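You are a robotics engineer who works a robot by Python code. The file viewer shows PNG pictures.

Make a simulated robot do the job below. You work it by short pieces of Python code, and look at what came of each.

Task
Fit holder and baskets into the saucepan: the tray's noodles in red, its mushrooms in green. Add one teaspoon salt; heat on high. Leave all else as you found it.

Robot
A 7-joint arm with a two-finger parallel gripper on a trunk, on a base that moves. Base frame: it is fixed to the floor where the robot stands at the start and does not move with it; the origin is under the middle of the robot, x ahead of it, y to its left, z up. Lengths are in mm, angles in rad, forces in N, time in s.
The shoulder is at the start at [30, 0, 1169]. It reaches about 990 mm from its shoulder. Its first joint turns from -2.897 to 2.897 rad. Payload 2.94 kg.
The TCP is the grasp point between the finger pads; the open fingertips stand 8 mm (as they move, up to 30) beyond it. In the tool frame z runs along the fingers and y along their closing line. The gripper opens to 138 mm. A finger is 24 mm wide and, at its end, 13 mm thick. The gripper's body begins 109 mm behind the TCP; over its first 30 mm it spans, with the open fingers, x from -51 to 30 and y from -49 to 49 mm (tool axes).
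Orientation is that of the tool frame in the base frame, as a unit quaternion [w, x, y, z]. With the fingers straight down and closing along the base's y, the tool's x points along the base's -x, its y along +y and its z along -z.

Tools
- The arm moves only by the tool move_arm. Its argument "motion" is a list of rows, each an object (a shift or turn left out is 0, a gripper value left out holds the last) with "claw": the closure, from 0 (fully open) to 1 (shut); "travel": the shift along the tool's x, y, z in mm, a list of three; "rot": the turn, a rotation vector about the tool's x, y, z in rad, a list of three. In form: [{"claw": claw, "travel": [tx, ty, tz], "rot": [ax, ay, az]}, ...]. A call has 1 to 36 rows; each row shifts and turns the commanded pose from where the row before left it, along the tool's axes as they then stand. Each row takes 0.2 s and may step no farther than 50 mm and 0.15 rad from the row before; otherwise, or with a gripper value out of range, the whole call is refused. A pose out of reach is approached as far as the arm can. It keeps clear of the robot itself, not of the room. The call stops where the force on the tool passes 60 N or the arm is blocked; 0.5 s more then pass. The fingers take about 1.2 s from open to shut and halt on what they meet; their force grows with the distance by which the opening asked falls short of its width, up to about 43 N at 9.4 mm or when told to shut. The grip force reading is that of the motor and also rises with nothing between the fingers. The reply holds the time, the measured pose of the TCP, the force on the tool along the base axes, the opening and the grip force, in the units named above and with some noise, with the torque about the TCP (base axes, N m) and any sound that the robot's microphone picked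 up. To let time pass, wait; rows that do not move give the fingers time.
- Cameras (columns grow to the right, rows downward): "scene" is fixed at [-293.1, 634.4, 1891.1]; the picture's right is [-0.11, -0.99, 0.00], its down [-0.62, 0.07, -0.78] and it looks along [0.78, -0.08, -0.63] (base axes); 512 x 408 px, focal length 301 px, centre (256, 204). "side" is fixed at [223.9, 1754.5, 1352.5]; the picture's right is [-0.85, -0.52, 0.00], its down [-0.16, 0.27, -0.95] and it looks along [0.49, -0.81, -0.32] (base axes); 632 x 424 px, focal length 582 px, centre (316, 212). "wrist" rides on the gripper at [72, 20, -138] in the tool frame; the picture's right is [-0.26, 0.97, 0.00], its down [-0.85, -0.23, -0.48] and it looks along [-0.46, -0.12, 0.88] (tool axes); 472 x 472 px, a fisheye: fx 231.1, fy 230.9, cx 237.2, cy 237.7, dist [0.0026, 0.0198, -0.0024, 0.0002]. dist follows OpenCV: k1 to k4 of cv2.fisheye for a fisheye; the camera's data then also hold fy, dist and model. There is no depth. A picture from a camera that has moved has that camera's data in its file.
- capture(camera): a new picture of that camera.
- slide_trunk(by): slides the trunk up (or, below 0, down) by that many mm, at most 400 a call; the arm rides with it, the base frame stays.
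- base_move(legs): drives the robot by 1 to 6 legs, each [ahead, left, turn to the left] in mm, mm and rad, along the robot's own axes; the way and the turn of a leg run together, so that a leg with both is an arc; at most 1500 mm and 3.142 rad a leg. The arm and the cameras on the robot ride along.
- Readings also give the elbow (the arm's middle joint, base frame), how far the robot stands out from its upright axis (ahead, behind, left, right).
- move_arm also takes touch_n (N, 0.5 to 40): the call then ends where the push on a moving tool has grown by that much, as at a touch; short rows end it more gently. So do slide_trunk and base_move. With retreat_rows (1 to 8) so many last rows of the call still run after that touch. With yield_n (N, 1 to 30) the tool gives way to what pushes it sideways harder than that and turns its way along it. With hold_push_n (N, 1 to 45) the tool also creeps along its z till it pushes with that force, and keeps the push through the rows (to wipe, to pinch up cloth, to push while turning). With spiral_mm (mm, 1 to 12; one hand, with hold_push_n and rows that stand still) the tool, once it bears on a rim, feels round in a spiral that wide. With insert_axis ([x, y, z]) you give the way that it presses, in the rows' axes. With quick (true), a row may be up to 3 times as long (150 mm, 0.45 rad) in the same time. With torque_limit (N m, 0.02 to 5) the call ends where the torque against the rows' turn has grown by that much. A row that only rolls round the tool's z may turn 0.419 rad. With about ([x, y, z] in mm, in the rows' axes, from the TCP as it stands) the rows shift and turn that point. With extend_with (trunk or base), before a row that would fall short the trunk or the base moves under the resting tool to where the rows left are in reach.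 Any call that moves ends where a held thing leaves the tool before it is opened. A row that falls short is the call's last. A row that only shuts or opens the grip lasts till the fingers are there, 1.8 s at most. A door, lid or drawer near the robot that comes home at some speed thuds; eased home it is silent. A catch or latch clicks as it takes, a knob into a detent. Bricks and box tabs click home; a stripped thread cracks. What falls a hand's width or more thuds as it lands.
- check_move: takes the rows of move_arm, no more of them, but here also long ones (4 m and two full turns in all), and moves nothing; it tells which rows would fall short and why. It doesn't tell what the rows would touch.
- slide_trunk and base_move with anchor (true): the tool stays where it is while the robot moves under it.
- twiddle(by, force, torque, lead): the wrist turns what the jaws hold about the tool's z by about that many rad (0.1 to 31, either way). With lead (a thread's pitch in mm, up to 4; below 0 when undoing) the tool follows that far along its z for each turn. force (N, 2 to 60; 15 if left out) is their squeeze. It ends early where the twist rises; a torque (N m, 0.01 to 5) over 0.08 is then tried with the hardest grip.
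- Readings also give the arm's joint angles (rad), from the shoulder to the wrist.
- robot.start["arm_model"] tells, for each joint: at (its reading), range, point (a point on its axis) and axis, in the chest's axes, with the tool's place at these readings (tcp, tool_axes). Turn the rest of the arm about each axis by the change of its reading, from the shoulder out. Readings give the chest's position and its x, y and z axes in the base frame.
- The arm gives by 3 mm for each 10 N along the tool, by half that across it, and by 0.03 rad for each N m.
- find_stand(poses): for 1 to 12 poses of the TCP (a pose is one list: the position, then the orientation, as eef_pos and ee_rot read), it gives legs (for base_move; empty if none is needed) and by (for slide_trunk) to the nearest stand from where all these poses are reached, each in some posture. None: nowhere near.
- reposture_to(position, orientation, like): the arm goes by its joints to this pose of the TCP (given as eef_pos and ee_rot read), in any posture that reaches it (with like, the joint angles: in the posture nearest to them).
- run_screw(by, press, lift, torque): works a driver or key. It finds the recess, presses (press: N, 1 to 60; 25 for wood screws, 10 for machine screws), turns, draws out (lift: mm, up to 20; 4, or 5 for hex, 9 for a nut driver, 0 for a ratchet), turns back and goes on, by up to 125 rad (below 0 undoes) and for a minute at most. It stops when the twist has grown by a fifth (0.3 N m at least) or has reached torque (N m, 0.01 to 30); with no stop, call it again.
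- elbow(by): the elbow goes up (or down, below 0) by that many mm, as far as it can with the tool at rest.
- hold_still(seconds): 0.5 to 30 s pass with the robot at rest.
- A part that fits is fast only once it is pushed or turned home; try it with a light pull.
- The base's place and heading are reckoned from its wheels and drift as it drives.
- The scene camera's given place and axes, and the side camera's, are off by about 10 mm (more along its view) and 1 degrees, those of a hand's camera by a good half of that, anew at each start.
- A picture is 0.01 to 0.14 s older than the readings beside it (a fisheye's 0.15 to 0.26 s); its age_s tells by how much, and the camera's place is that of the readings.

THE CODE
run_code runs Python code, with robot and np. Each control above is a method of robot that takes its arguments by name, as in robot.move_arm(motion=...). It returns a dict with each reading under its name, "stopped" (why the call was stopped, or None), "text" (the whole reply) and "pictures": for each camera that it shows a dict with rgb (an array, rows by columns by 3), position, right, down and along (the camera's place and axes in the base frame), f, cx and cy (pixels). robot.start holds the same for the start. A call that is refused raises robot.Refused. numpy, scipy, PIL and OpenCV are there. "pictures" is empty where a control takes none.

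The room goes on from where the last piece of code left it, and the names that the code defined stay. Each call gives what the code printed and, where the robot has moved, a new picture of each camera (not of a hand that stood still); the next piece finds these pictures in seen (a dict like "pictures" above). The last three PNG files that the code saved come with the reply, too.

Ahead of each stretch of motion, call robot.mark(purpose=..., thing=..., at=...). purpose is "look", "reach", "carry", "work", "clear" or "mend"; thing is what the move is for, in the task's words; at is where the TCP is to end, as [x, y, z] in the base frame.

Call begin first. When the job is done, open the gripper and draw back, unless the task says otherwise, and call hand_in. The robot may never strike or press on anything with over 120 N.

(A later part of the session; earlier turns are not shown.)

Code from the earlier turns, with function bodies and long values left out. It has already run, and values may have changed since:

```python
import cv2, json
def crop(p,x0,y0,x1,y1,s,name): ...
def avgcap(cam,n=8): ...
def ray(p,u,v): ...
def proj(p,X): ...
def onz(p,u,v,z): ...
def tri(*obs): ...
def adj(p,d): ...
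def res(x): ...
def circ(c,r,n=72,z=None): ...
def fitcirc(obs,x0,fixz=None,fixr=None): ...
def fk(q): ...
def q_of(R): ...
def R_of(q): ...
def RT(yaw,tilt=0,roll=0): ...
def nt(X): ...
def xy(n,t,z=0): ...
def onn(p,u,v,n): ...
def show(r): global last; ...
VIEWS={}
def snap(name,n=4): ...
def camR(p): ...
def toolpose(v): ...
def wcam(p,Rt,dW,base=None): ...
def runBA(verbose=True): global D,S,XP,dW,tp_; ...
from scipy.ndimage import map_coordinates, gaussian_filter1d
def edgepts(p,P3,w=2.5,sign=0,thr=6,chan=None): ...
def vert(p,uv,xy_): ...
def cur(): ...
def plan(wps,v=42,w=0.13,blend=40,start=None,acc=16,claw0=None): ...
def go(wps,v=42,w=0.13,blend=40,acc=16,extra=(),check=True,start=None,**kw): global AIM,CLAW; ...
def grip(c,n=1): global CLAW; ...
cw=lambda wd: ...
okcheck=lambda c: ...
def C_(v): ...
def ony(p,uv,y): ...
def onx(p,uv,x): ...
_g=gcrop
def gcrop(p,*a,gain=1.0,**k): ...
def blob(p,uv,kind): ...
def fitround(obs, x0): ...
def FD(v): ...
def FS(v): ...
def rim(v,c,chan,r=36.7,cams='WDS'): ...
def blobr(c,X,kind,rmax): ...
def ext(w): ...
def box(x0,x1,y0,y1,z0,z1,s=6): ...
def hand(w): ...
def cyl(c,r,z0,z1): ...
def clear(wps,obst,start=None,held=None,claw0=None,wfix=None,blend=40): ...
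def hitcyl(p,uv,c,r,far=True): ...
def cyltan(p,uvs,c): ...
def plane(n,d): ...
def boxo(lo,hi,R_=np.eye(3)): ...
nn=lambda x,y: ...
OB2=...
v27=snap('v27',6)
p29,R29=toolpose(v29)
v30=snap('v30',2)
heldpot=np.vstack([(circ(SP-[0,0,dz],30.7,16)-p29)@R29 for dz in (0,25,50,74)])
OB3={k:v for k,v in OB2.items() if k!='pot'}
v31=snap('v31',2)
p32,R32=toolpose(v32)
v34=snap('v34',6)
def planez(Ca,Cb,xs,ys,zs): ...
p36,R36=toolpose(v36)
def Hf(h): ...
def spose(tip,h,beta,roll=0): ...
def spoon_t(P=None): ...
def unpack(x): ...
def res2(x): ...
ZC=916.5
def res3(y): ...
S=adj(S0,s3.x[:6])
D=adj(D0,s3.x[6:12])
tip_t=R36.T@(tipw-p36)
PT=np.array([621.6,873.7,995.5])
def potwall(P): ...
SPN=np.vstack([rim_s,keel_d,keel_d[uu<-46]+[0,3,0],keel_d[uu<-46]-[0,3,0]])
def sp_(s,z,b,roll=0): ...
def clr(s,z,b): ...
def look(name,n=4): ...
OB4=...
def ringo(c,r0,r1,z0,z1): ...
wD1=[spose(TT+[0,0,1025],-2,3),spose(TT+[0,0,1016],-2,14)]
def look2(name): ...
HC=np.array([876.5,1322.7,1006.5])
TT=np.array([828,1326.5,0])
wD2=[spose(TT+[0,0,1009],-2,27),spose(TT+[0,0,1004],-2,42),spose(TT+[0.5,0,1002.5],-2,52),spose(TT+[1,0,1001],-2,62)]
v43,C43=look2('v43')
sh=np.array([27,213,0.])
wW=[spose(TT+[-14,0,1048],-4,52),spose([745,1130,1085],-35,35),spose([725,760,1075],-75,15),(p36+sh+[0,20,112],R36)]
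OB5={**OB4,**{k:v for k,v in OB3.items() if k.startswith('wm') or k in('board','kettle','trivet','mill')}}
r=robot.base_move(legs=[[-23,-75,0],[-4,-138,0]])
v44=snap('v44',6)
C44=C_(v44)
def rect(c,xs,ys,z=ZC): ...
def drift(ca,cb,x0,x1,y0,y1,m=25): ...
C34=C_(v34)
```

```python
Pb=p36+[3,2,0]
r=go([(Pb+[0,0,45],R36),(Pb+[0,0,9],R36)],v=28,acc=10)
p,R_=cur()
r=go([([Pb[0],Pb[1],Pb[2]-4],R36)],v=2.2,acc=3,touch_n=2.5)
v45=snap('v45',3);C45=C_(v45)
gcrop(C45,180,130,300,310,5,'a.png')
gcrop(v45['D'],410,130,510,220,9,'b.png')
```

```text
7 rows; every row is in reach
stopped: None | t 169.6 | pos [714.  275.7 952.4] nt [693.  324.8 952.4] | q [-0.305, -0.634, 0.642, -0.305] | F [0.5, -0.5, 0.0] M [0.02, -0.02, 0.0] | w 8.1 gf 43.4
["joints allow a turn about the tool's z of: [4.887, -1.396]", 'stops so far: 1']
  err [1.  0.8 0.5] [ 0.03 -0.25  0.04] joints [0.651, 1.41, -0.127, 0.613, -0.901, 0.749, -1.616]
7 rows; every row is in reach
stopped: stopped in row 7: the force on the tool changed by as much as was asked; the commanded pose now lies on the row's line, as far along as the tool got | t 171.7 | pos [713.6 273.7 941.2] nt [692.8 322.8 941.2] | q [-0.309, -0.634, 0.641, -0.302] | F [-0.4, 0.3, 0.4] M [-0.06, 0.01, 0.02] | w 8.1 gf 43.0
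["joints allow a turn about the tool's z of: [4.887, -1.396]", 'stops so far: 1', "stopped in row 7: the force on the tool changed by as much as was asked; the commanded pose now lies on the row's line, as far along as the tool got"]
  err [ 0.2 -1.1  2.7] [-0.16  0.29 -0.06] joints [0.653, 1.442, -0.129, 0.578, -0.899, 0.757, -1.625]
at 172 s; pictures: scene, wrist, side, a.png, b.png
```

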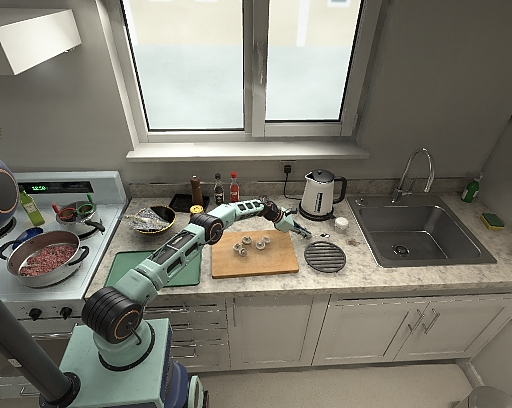

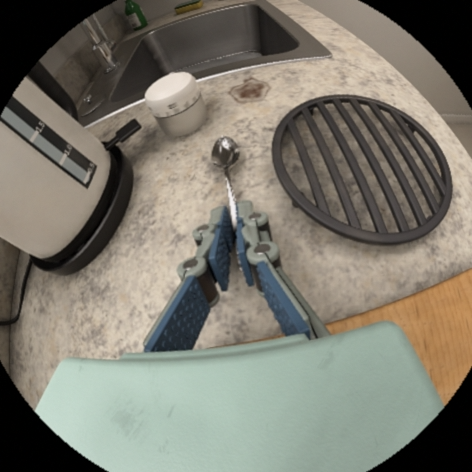

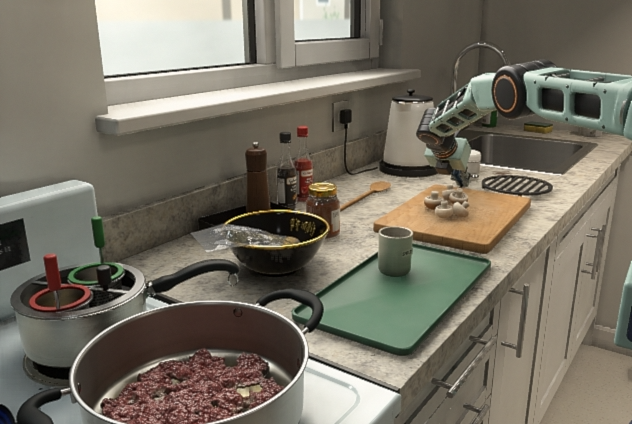

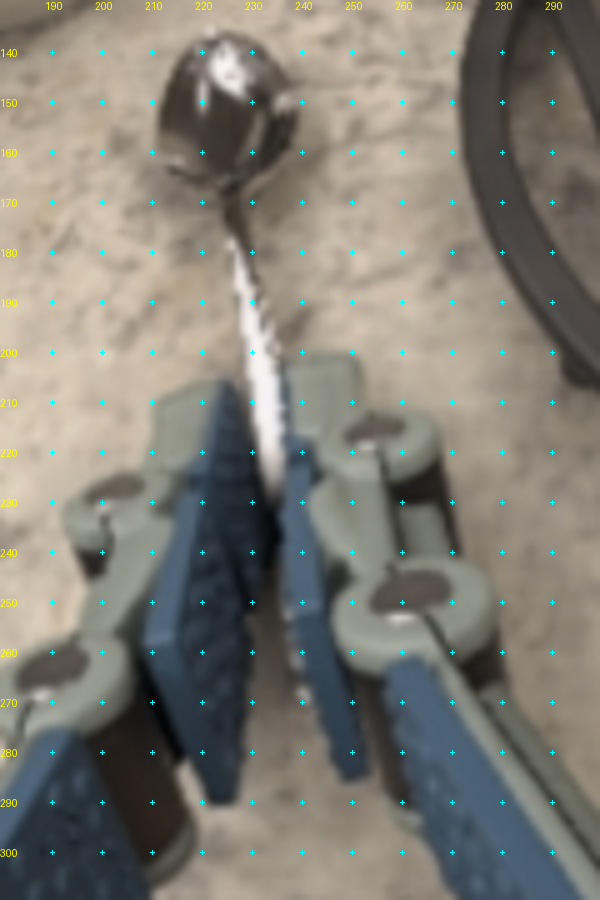

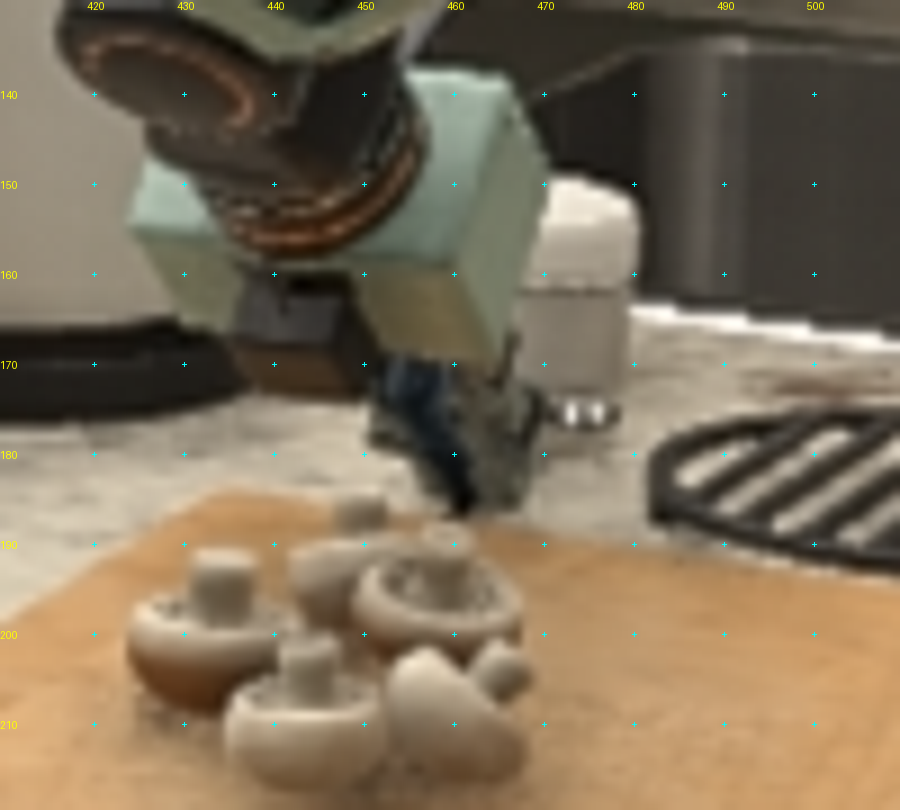

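```python
p,R_=cur()
robot.mark(purpose='clear',thing='teaspoon',at=(p+[0,20,70]).round().tolist())
r=grip(cw(22))
sh=np.array([27,196,0.])
pre=p32-R32[:,2]*66+[0,0,22]
wX=[(p+[0,20,80],R36,cw(24)),([660,510,1095],RT(-78,48,-90),cw(55)),(pre-sh,RT(-62,45),cw(78))]
print(clear(wX,OB5),clear([(pre,RT(-62,45))],OB5,start=(pre-sh,RT(-62,45)),wfix=78))
robot.mark(purpose='reach',thing='salt',at=p32.round().tolist())
r=go(wX,v=38,w=0.145,acc=13)
r=robot.base_move(legs=[[5,125,0],[24,71,0]]);show(r);print(r['robot x, y, heading'])
v46=snap('v46',6);C46=C_(v46)
gcrop(C46,150,100,330,280,6,'a.png',pts=proj(C46,circ(PT,28.6,24)))
gcrop(v46['S'],280,205,360,265,10,'b.png',step=0)
```

```text
stopped: None | t 172.2 | pos [711.8 272.4 943.3] nt [691.1 321.4 943.3] | q [-0.309, -0.634, 0.641, -0.303] | F [0.1, -0.7, 1.0] M [-0.02, -0.03, 0.0] | w 22.1 gf 0.0
['mean force: [-0.31, 0.43, 1.05]', "joints allow a turn about the tool's z of: [4.887, -1.396]", 'stops so far: 1']
{'pot': (94.6, 'fingers', 0.99), 'bowl': (186.5, 'fingers', 0.99), 'bag': (317.6, 'cam', 0.99), 'panh': (331.1, 'cam', 0.99), 'panh2': (398.0, 'cam', 0.99), 'big': (350.4, 'cam', 0.99), 'bigh': (284.8, 'cam', 0.99), 'rh': (567.0, 'cam', 0.99), 'gh': (526.6, 'cam', 0.99), 'hk': (512.0, 'cam', 0.99), 'jar': (174.4, 'fingers', 0.88), 'flange': (475.4, 'cam', 0.99), 'redb': (542.2, 'cam', 0.99), 'mill': (317.2, 'wrist', 0.02), 'wm0': (25.0, 'body', 0.0), 'wm1': (58.5, 'fingers', 0.64), 'wm2': (49.7, 'body', 0.0), 'wm3': (49.1, 'fingers', 0.73), 'wm4': (55.4, 'fingers', 0.68), 'board': (36.6, 'fingers', 0.0), 'kettle': (74.7, 'fingers', 0.0), 'trivet': (16.9, 'fingers', 0.0)} {'pot': (30.9, 'fingers', 0.54), 'bowl': (79.8, 'fingers', 0.96), 'bag': (176.0, 'fingers', 0.96), 'panh': (190.8, 'cam', 0.96), 'panh2': (253.6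, 'cam', 0.96), 'big': (172.0, 'cam', 0.96), 'bigh': (108.6, 'cam', 0.96), 'rh': (399.0, 'cam', 0.96), 'gh': (382.9, 'fingers', 0.96), 'hk': (357.8, 'cam', 0.96), 'jar': (168.5, 'fingers', 0.35), 'flange': (325.1, 'cam', 0.96), 'redb': (384.6, 'cam', 0.96), 'mill': (336.6, 'fingers', 0.5), 'wm0': (239.5, 'fingers', 0.0), 'wm1': (173.0, 'fingers', 0.0), 'wm2': (197.8, 'fingers', 0.0), 'wm3': (125.0, 'fingers', 0.0), 'wm4': (129.4, 'fingers', 0.0), 'board': (88.4, 'fingers', 0.0), 'kettle': (506.9, 'fingers', 0.0), 'trivet': (380.6, 'fingers', 0.0)}
25 rows; every row is in reach
stopped: None | t 177.7 | pos [ 566.5  720.  1054.3] nt [ 514.9  757.8 1054.3] | q [0.328, 0.477, 0.792, -0.195] | F [0.2, -0.5, 0.7] M [-0.02, 0.01, 0.01] | w 75.9 gf 0.0
["joints allow a turn about the tool's z of: [3.491, -5.76]", 'stops so far: 1']
  err [-0.9 -0.5  1. ] [ 0.38 -0.26 -0.04] joints [-0.986, 0.703, -1.262, 2.466, -0.129, -0.031, 1.194]
stopped: None | t 180.5 | pos [ 594.4  914.8 1053.5] nt [ 529.1  954.  1053.5] | q [0.328, 0.476, 0.792, -0.194] | F [0.5, -0.1, -0.7] M [0.01, -0.01, -0.01] | w 75.9 gf 0.1
[174.2, 1115.8, 0.007]
at 180 s; pictures: scene, wrist, side, a.png, b.png
```

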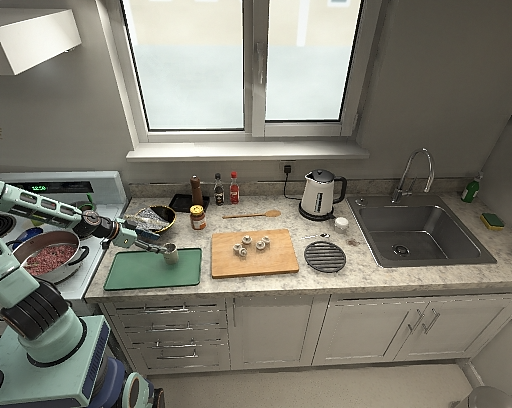

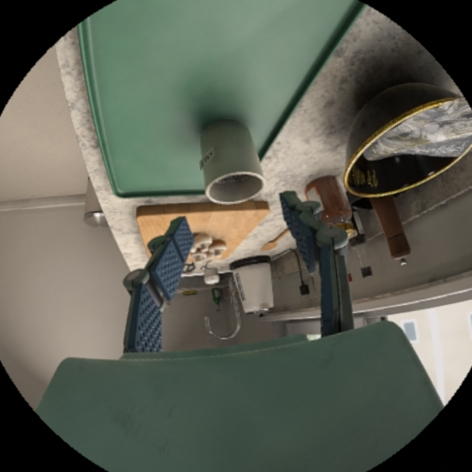

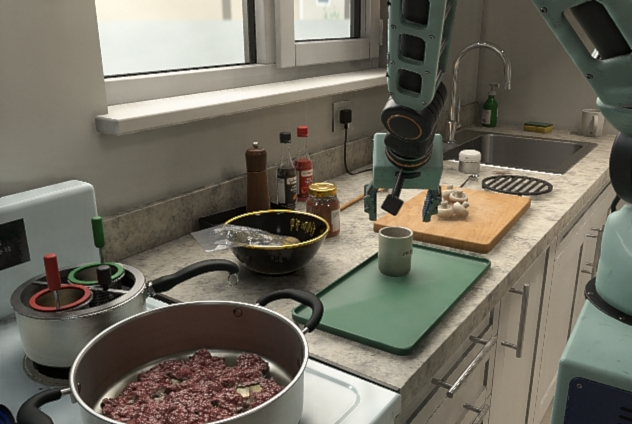

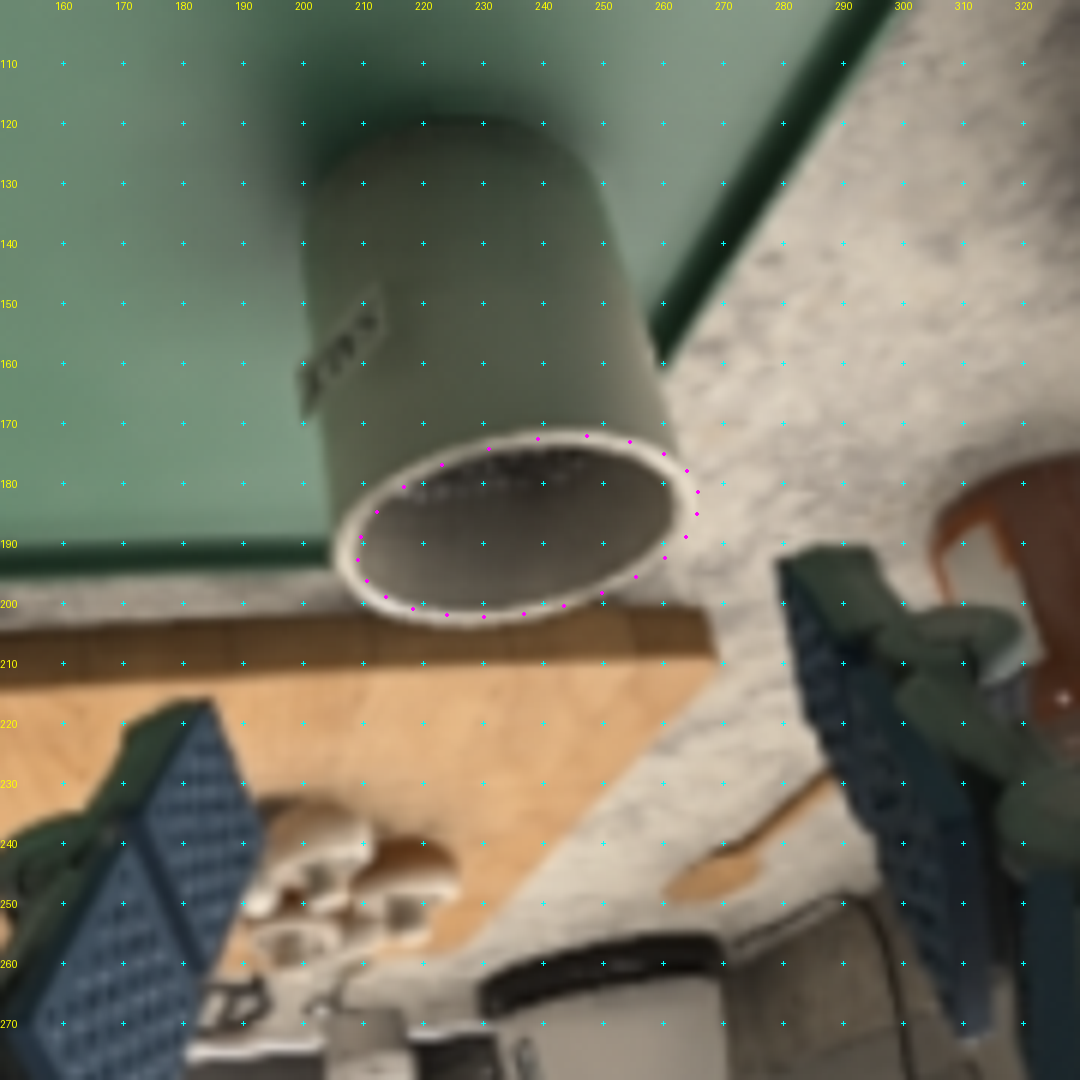

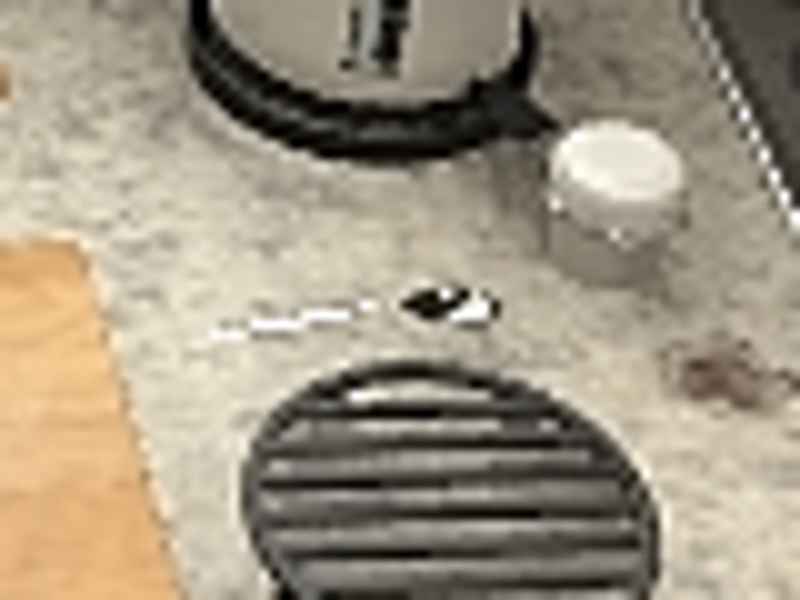

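```python
rim46=[(207,192),(210,184.5),(220,177.5),(232,173.8),(245,172.3),(257,174.8),(263.8,183),(259,192.5),(245,200),(228,202.6),(213,200)]
rim31=[(197.7,250),(203,244),(215,238.5),(235,233.5),(255,231.5),(270,233.5),(274.5,238),(268,245),(250,252.5),(228,256.3),(207,256)]
f46=fitcirc([(C46,rim46)],[*PT,28.6],fixz=995.3);f46b=fitcirc([(C46,rim46)],[*PT,28.6],fixr=28.6)
C31=C_(v31);f31=fitcirc([(C31,rim31)],[*PT,28.6],fixr=28.6);print(f46,f46b,f31)
p31,R31=toolpose(v31);pot_t=R31.T@(f31[0][:3]-p31);print(pot_t)
Rq=RT(-62,45);Gq=np.array([f46b[0][0],f46b[0][1],0])-Rq@pot_t;Gq[2]=983.8;print(Gq)
robot.mark(purpose='reach',thing='salt',at=Gq.round().tolist())
r=go([(Gq-Rq[:,2]*25+[0,0,10],Rq,cw(77)),(Gq,Rq,cw(74))],v=22,acc=9)
v47=snap('v47',3);C47=C_(v47)
gcrop(C47,130,110,350,330,4.5,'a.png',pts=rim31)
```

```text
(array([619.6, 872.8, 995.5,  28.8]), np.float64(0.16007548574464922)) (array([619.1, 874. , 996. ,  28.6]), np.float64(0.1600796842111001)) (array([621.7, 866.6, 995. ,  28.6]), np.float64(0.33681016938893915))
[-13.6  -1.5  -0. ]
[615.9 883.3 983.8]
6 rows; every row is in reach
stopped: None | t 182.1 | pos [616.9 882.5 983.3] nt [553.8 923.4 983.3] | q [0.328, 0.477, 0.792, -0.196] | F [-0.5, -0.1, 0.0] M [-0.03, -0.02, -0.04] | w 75.9 gf 0.0
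["joints allow a turn about the tool's z of: [3.142, -5.934]", 'stops so far: 1']
  err [ 0.3  0.2 -0.6] [ 0.28 -0.1  -0.1 ] joints [-0.689, 0.89, -1.004, 2.372, -0.079, -0.209, 1.23]
at 182 s; pictures: scene, wrist, side, a.png
```

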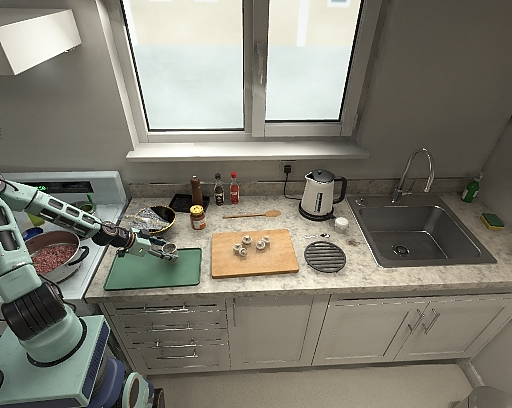

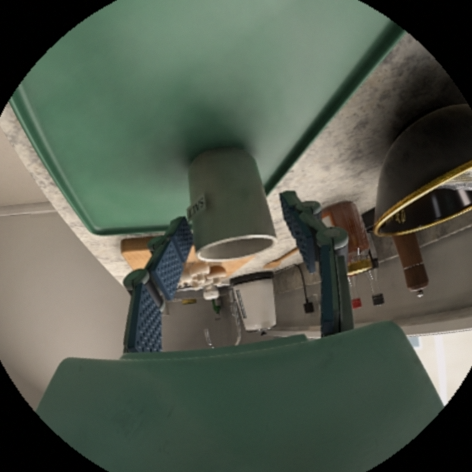

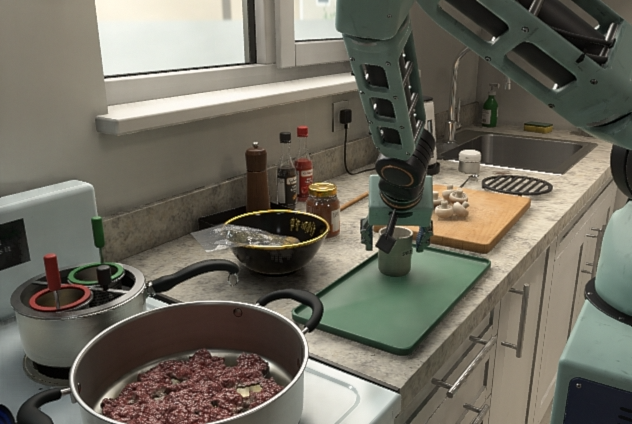

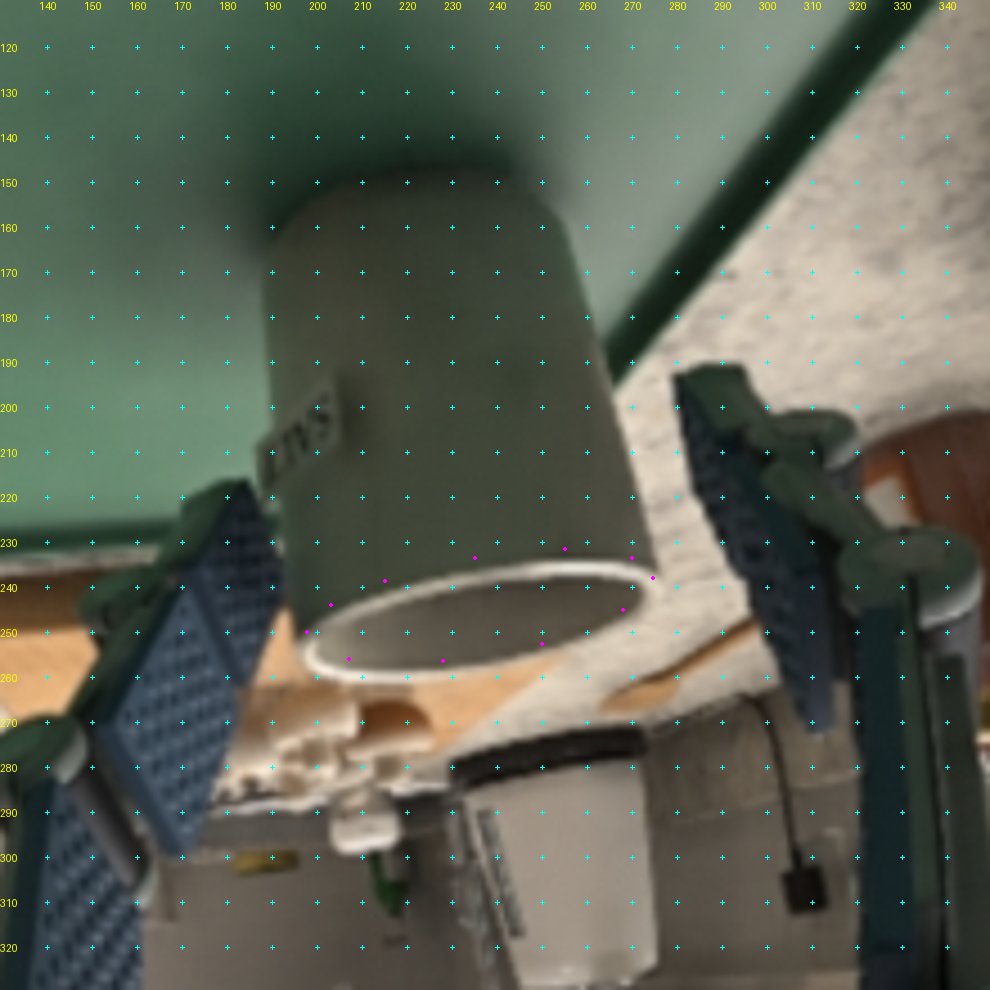

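```python
r=robot.move_arm(motion=[{'travel':[-2.2,0,0],'claw':cw(69)},{'claw':1.0}]);CLAW=1.0;show(r)
assert 55<r['width']<62
v48=snap('v48',2);p48,R48=toolpose(v48)
Rb=Hf(10)@R48
dr=np.array([-1,9,0.])
wY=[(p48+[3,0,45],R48),(p48+[25,0,115],R48),(np.array([955,870,1100])+dr,Rb),(p29+dr+[-16,6,48],Rb)]
OB6={k:v for k,v in OB2.items() if k!='pot'};OB6['mill']=cyl([998,784.5],24.5,900,1098);OB6['bowl']=cyl([817,964],100,900,998);OB6['jar']=cyl([836,773],35,900,1024)
print(clear(wY,OB6,held=heldpot,wfix=58))
rows,_=plan(wY+[(p29+dr-[0,0,4],Rb)],v=48,acc=48);print(robot.check_move(motion=rows)['text'])
robot.mark(purpose='carry',thing='salt',at=(p29+dr).round().tolist())
r=go(wY,v=30,acc=6)
v49=snap('v49',4);C49=C_(v49);C30=C_(v30);C27=C_(v27)
print(drift(C30,C49,930,1040,935,985,20),drift(C27,C49,930,1050,935,1010,20))
gcrop(C49,90,50,350,350,4,'a.png',gain=1.5)
```

```text
stopped: None | t 183.2 | pos [617.2 881.5 987. ] nt [554.2 922.4 987. ] | q [0.328, 0.476, 0.791, -0.197] | F [0.5, -0.4, 0.5] M [-0.04, -0.01, -0.02] | w 57.5 gf 42.7
{'mill': (21.8, 'fingers', 0.98), 'splash': (37.7, 'fingers', 0.98), 'wall': (44.5, 'fingers', 0.98), 'sill': (43.8, 'body', 0.98), 'bowl': (36.7, 'held', 0.72), 'bag': (65.7, 'cam', 0.98), 'jar': (34.5, 'held', 0.6), 'panh': (146.7, 'cam', 0.51), 'bigh': (108.1, 'cam', 0.0), 'big': (173.0, 'cam', 0.0)}
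every row is in reach
22 rows; every row is in reach
stopped: None | t 188.1 | pos [ 997.   875.  1028.5] nt [ 933.5  942.4 1028.5] | q [0.345, 0.406, 0.829, -0.168] | F [-0.7, 0.7, -2.1] M [0.02, 0.04, 0.02] | w 57.5 gf 42.1
["joints allow a turn about the tool's z of: [2.443, -4.363]", 'stops so far: 1']
  err [ 1.6  0.2 -2.7] [-0.   -0.09 -0.08] joints [-0.091, 1.23, -0.616, 0.827, -0.052, 0.623, 0.974]
(-3, 11, 0.95) (14, -19, 0.81)
at 188 s; pictures: scene, wrist, side, a.png
```

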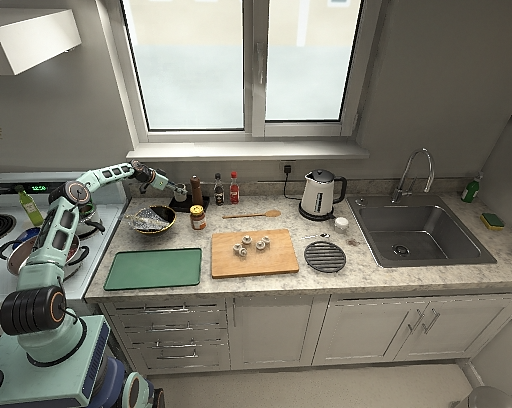

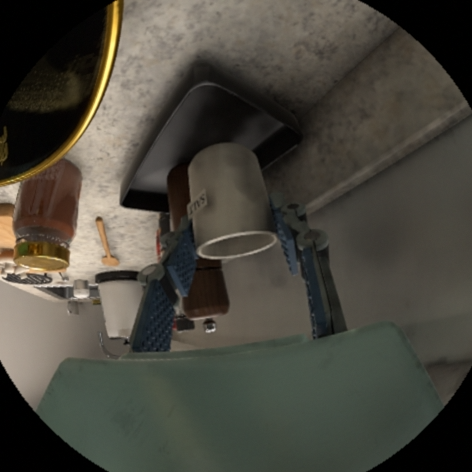

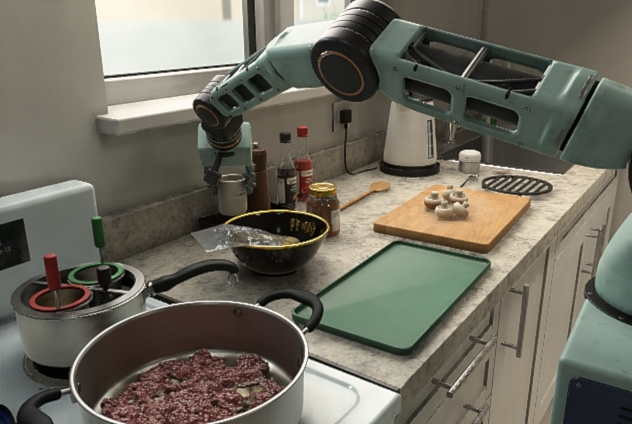

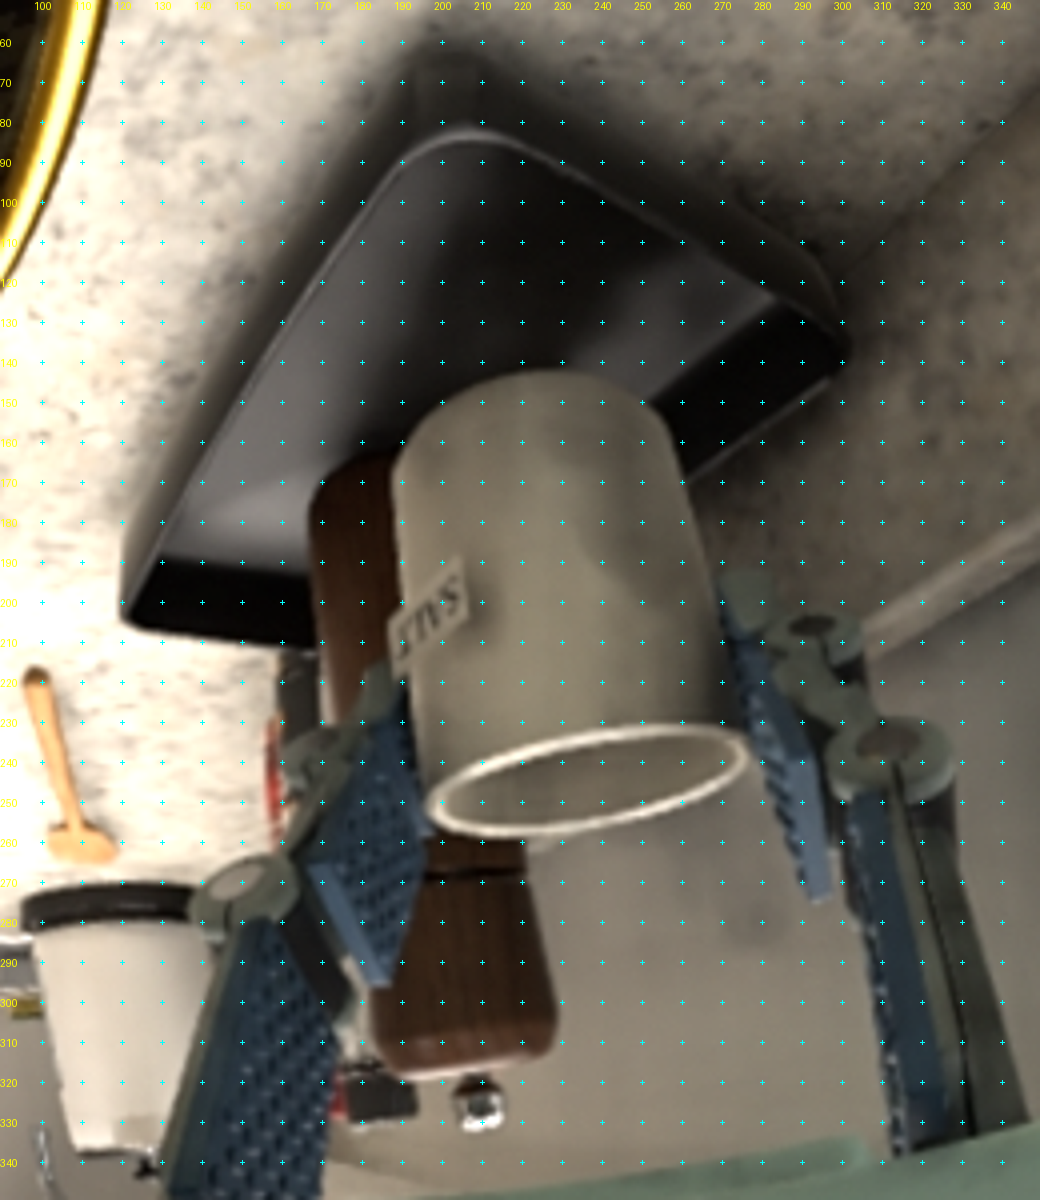

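```python
p,R_=cur()
dr=np.array([-4.5,12,0.])
r=go([(p29+dr+[0,0,22],R_),(p29+dr+[0,0,-6],R_)],v=3.5,acc=4,blend=8,touch_n=3.5)
v50=snap('v50',3);C50=C_(v50)
gcrop(C50,130,110,350,330,4.5,'a.png',gain=1.5)
```

```text
16 rows; every row is in reach
stopped: stopped in row 16: the force on the tool changed by as much as was asked; the commanded pose now lies on the row's line, as far along as the tool got | t 191.9 | pos [1008.9  872.7  985. ] nt [945.6 941.  985. ] | q [0.345, 0.405, 0.83, -0.167] | F [-1.2, -0.7, -0.6] M [0.03, 0.01, 0.01] | w 57.5 gf 42.4
["joints allow a turn about the tool's z of: [2.269, -4.363]", 'stops so far: 1', "stopped in row 16: the force on the tool changed by as much as was asked; the commanded pose now lies on the row's line, as far along as the tool got"]
  err [0.8 0.1 6.7] [ 0.  -0.   0.1] joints [-0.052, 1.351, -0.616, 0.696, -0.047, 0.635, 1.011]
at 192 s; pictures: scene, wrist, side, a.png
```

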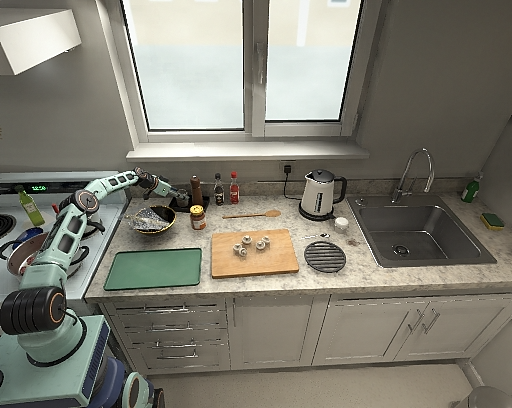

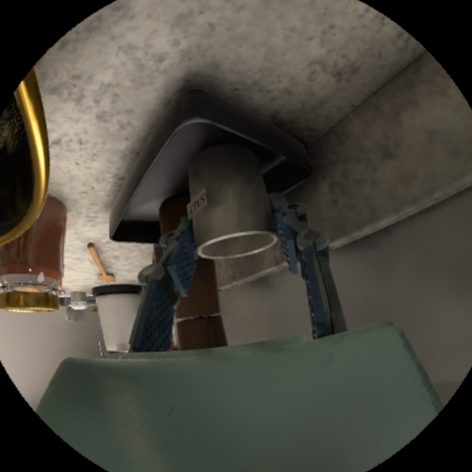

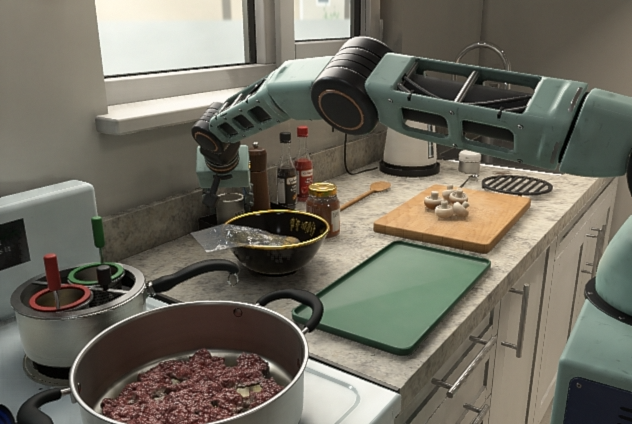

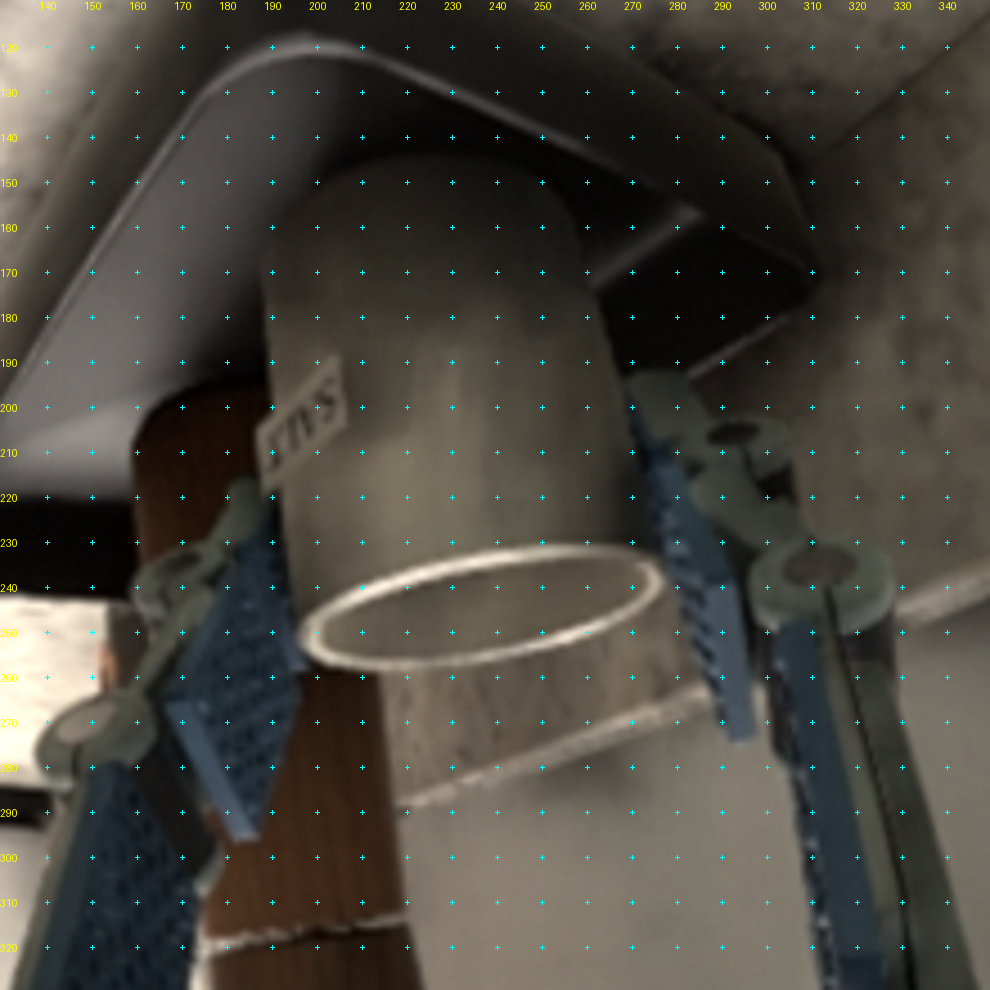

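```python
import inspect
v=snap('z0',1)
print(cur(), CLAW)
from PIL import Image
Image.fromarray(v['W']['rgb'].astype(np.uint8)).resize((944,944)).save('a.png')
Image.fromarray(v['S']['rgb'].astype(np.uint8)).resize((1024,816)).save('b.png')
Image.fromarray(v['D']['rgb'].astype(np.uint8)).resize((1264,848)).save('c.png')
```

```text
(array([1008.5,  872.2,  984.6]), array([[-0.4,  0.8,  0.4],
       [ 0.6,  0.6, -0.6],
       [-0.7,  0. , -0.7]])) 1.0
at 192 s; pictures: a.png, b.png, c.png
```

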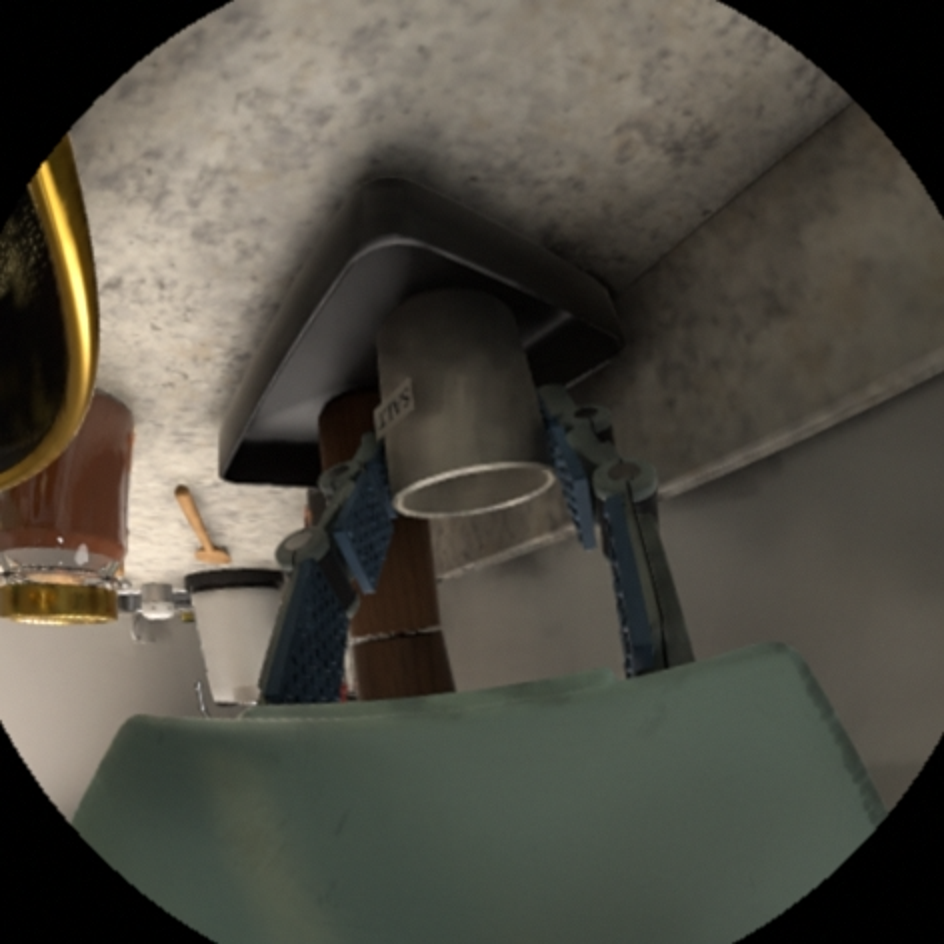

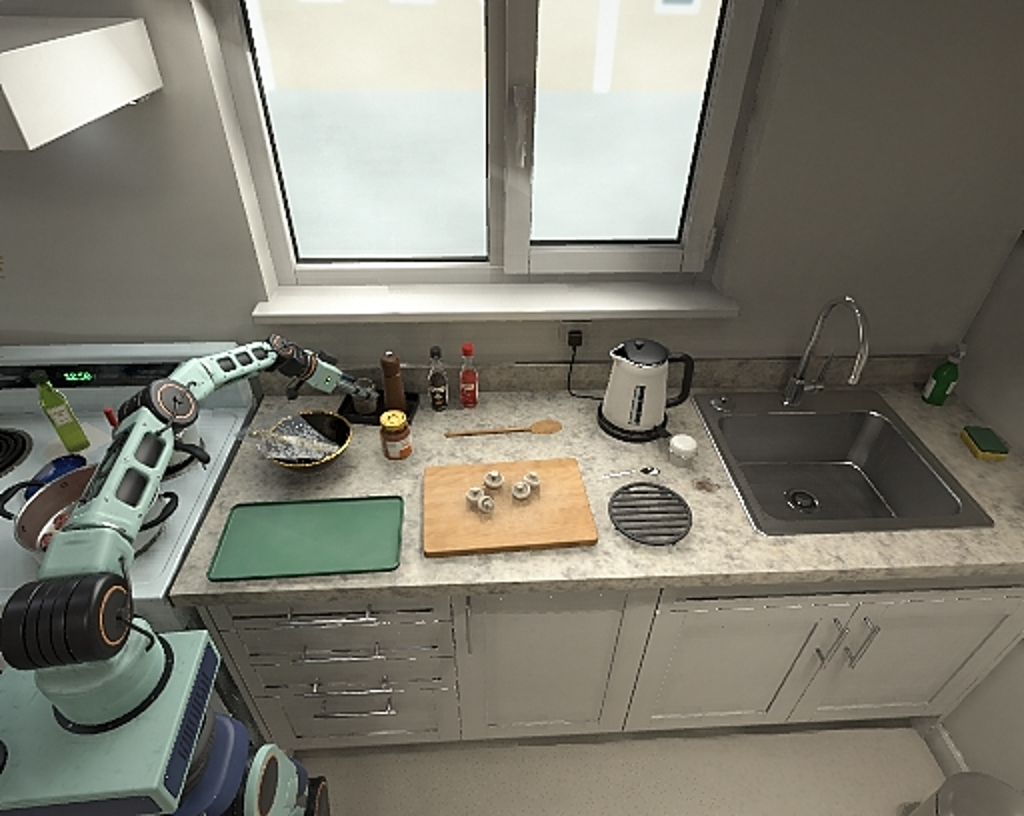

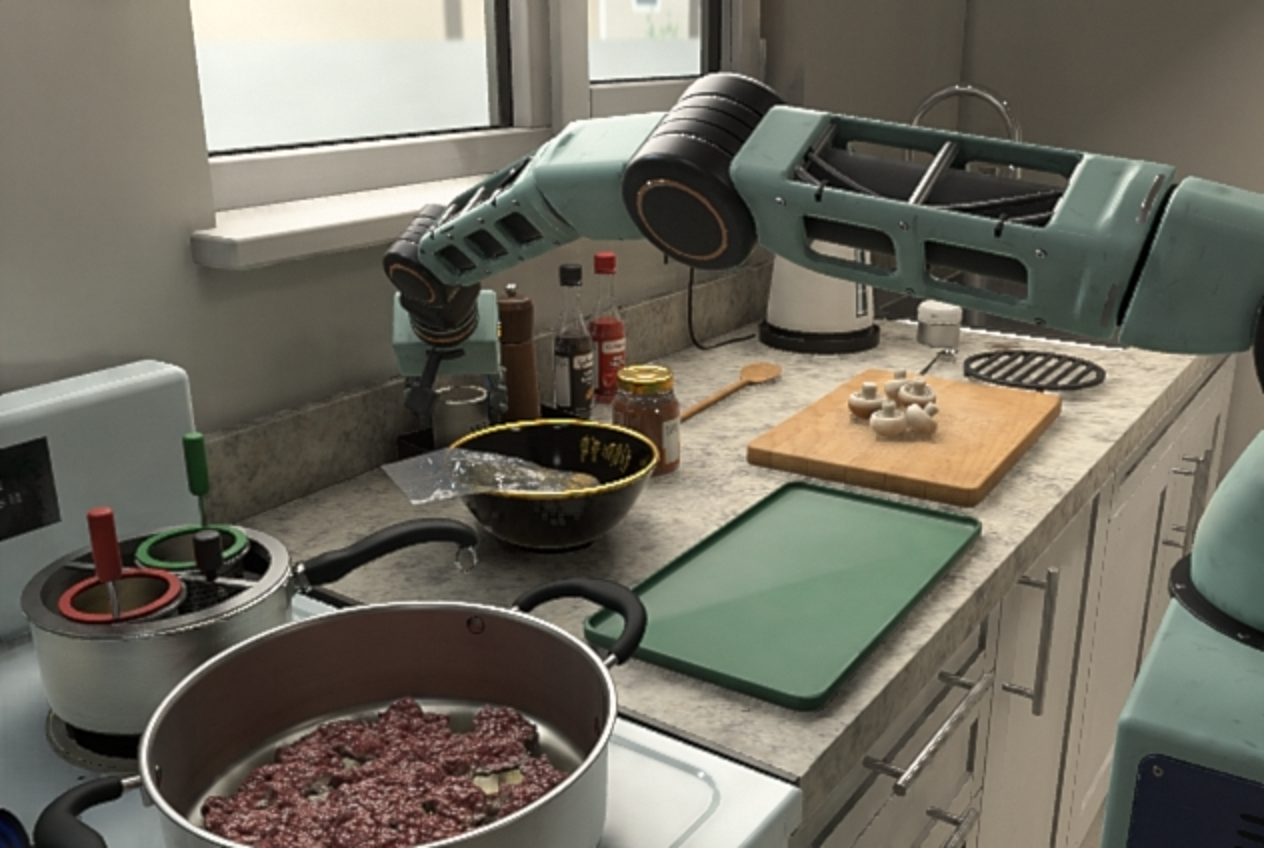

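```python
print(list(VIEWS.keys()))
print(last['text'])
print(robot.start['arm_model'])
print(OB6.keys())
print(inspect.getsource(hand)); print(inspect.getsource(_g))
gcrop(S,0,250,140,408,7,'a.png',gain=1.5)
Image.fromarray(S['rgb'].astype(np.uint8)).resize((1024,816)).save('b.png')
Image.fromarray(D['rgb'].astype(np.uint8)).resize((1264,848)).save('c.png')
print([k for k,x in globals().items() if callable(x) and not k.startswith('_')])
```

```text
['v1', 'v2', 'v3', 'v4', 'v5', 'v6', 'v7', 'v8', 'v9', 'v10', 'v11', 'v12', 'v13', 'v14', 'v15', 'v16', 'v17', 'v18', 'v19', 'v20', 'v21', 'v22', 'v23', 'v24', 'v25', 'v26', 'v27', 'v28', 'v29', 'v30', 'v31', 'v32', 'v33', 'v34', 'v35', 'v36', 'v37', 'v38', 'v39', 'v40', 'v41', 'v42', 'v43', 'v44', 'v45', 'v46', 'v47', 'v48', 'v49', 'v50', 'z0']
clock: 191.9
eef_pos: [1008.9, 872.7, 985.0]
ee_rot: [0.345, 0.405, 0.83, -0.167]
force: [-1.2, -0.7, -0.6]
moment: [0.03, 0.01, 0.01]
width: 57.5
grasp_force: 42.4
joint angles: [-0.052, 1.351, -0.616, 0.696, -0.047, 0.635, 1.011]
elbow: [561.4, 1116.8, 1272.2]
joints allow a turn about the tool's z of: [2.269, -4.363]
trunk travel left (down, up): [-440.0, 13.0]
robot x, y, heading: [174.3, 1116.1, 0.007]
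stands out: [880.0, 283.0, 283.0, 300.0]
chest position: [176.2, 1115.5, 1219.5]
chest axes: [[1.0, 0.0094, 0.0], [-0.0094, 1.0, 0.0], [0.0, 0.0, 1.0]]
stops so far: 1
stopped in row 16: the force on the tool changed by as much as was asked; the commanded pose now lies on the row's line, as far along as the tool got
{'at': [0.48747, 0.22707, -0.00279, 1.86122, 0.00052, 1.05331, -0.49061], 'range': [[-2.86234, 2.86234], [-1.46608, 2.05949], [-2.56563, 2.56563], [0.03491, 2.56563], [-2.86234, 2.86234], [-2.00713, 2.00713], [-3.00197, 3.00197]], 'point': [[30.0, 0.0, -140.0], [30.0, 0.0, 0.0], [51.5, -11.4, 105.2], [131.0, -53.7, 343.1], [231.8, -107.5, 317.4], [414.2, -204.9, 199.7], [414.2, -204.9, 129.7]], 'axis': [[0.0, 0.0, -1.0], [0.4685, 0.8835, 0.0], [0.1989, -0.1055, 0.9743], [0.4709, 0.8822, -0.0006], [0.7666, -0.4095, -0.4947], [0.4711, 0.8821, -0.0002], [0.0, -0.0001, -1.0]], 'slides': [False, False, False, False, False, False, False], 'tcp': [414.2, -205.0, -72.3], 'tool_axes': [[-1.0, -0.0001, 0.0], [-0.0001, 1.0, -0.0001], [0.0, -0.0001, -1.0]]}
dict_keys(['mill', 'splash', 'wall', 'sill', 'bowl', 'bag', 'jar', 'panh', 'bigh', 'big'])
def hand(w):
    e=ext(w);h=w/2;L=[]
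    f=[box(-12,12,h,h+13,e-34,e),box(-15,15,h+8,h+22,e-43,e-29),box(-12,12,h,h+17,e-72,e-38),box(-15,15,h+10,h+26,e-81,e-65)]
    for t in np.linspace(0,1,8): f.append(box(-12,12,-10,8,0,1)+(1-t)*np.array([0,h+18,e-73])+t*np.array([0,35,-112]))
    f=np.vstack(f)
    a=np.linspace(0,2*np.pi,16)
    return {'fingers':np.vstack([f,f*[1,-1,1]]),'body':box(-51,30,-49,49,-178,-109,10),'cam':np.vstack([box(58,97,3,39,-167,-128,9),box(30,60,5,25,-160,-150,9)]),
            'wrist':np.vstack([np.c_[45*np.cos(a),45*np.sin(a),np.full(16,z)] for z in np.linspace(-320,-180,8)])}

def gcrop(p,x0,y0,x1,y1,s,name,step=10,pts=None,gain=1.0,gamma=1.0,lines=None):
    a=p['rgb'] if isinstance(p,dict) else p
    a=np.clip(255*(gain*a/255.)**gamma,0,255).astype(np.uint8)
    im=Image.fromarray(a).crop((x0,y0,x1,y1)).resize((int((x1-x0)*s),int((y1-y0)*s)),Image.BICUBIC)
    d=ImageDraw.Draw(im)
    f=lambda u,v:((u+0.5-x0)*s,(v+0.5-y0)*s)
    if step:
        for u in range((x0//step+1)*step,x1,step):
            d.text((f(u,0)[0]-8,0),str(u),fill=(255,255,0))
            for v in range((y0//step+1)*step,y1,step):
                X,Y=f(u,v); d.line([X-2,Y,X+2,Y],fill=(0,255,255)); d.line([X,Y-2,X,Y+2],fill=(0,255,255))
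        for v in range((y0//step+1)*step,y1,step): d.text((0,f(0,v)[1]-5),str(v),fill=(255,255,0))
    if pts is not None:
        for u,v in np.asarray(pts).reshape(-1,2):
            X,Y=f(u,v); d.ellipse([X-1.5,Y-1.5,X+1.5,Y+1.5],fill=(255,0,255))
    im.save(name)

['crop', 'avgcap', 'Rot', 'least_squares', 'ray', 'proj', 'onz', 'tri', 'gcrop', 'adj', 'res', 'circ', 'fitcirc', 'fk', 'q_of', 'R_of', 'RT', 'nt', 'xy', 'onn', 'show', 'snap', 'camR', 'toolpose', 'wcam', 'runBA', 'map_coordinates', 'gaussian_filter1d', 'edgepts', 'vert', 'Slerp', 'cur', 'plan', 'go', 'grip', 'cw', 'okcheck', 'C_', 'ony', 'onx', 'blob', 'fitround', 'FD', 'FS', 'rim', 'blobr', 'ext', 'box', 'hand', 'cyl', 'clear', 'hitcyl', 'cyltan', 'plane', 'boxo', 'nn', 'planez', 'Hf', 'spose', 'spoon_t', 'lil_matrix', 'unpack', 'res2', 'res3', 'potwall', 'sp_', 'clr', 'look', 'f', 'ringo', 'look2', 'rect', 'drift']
at 192 s; pictures: a.png, b.png, c.png
```

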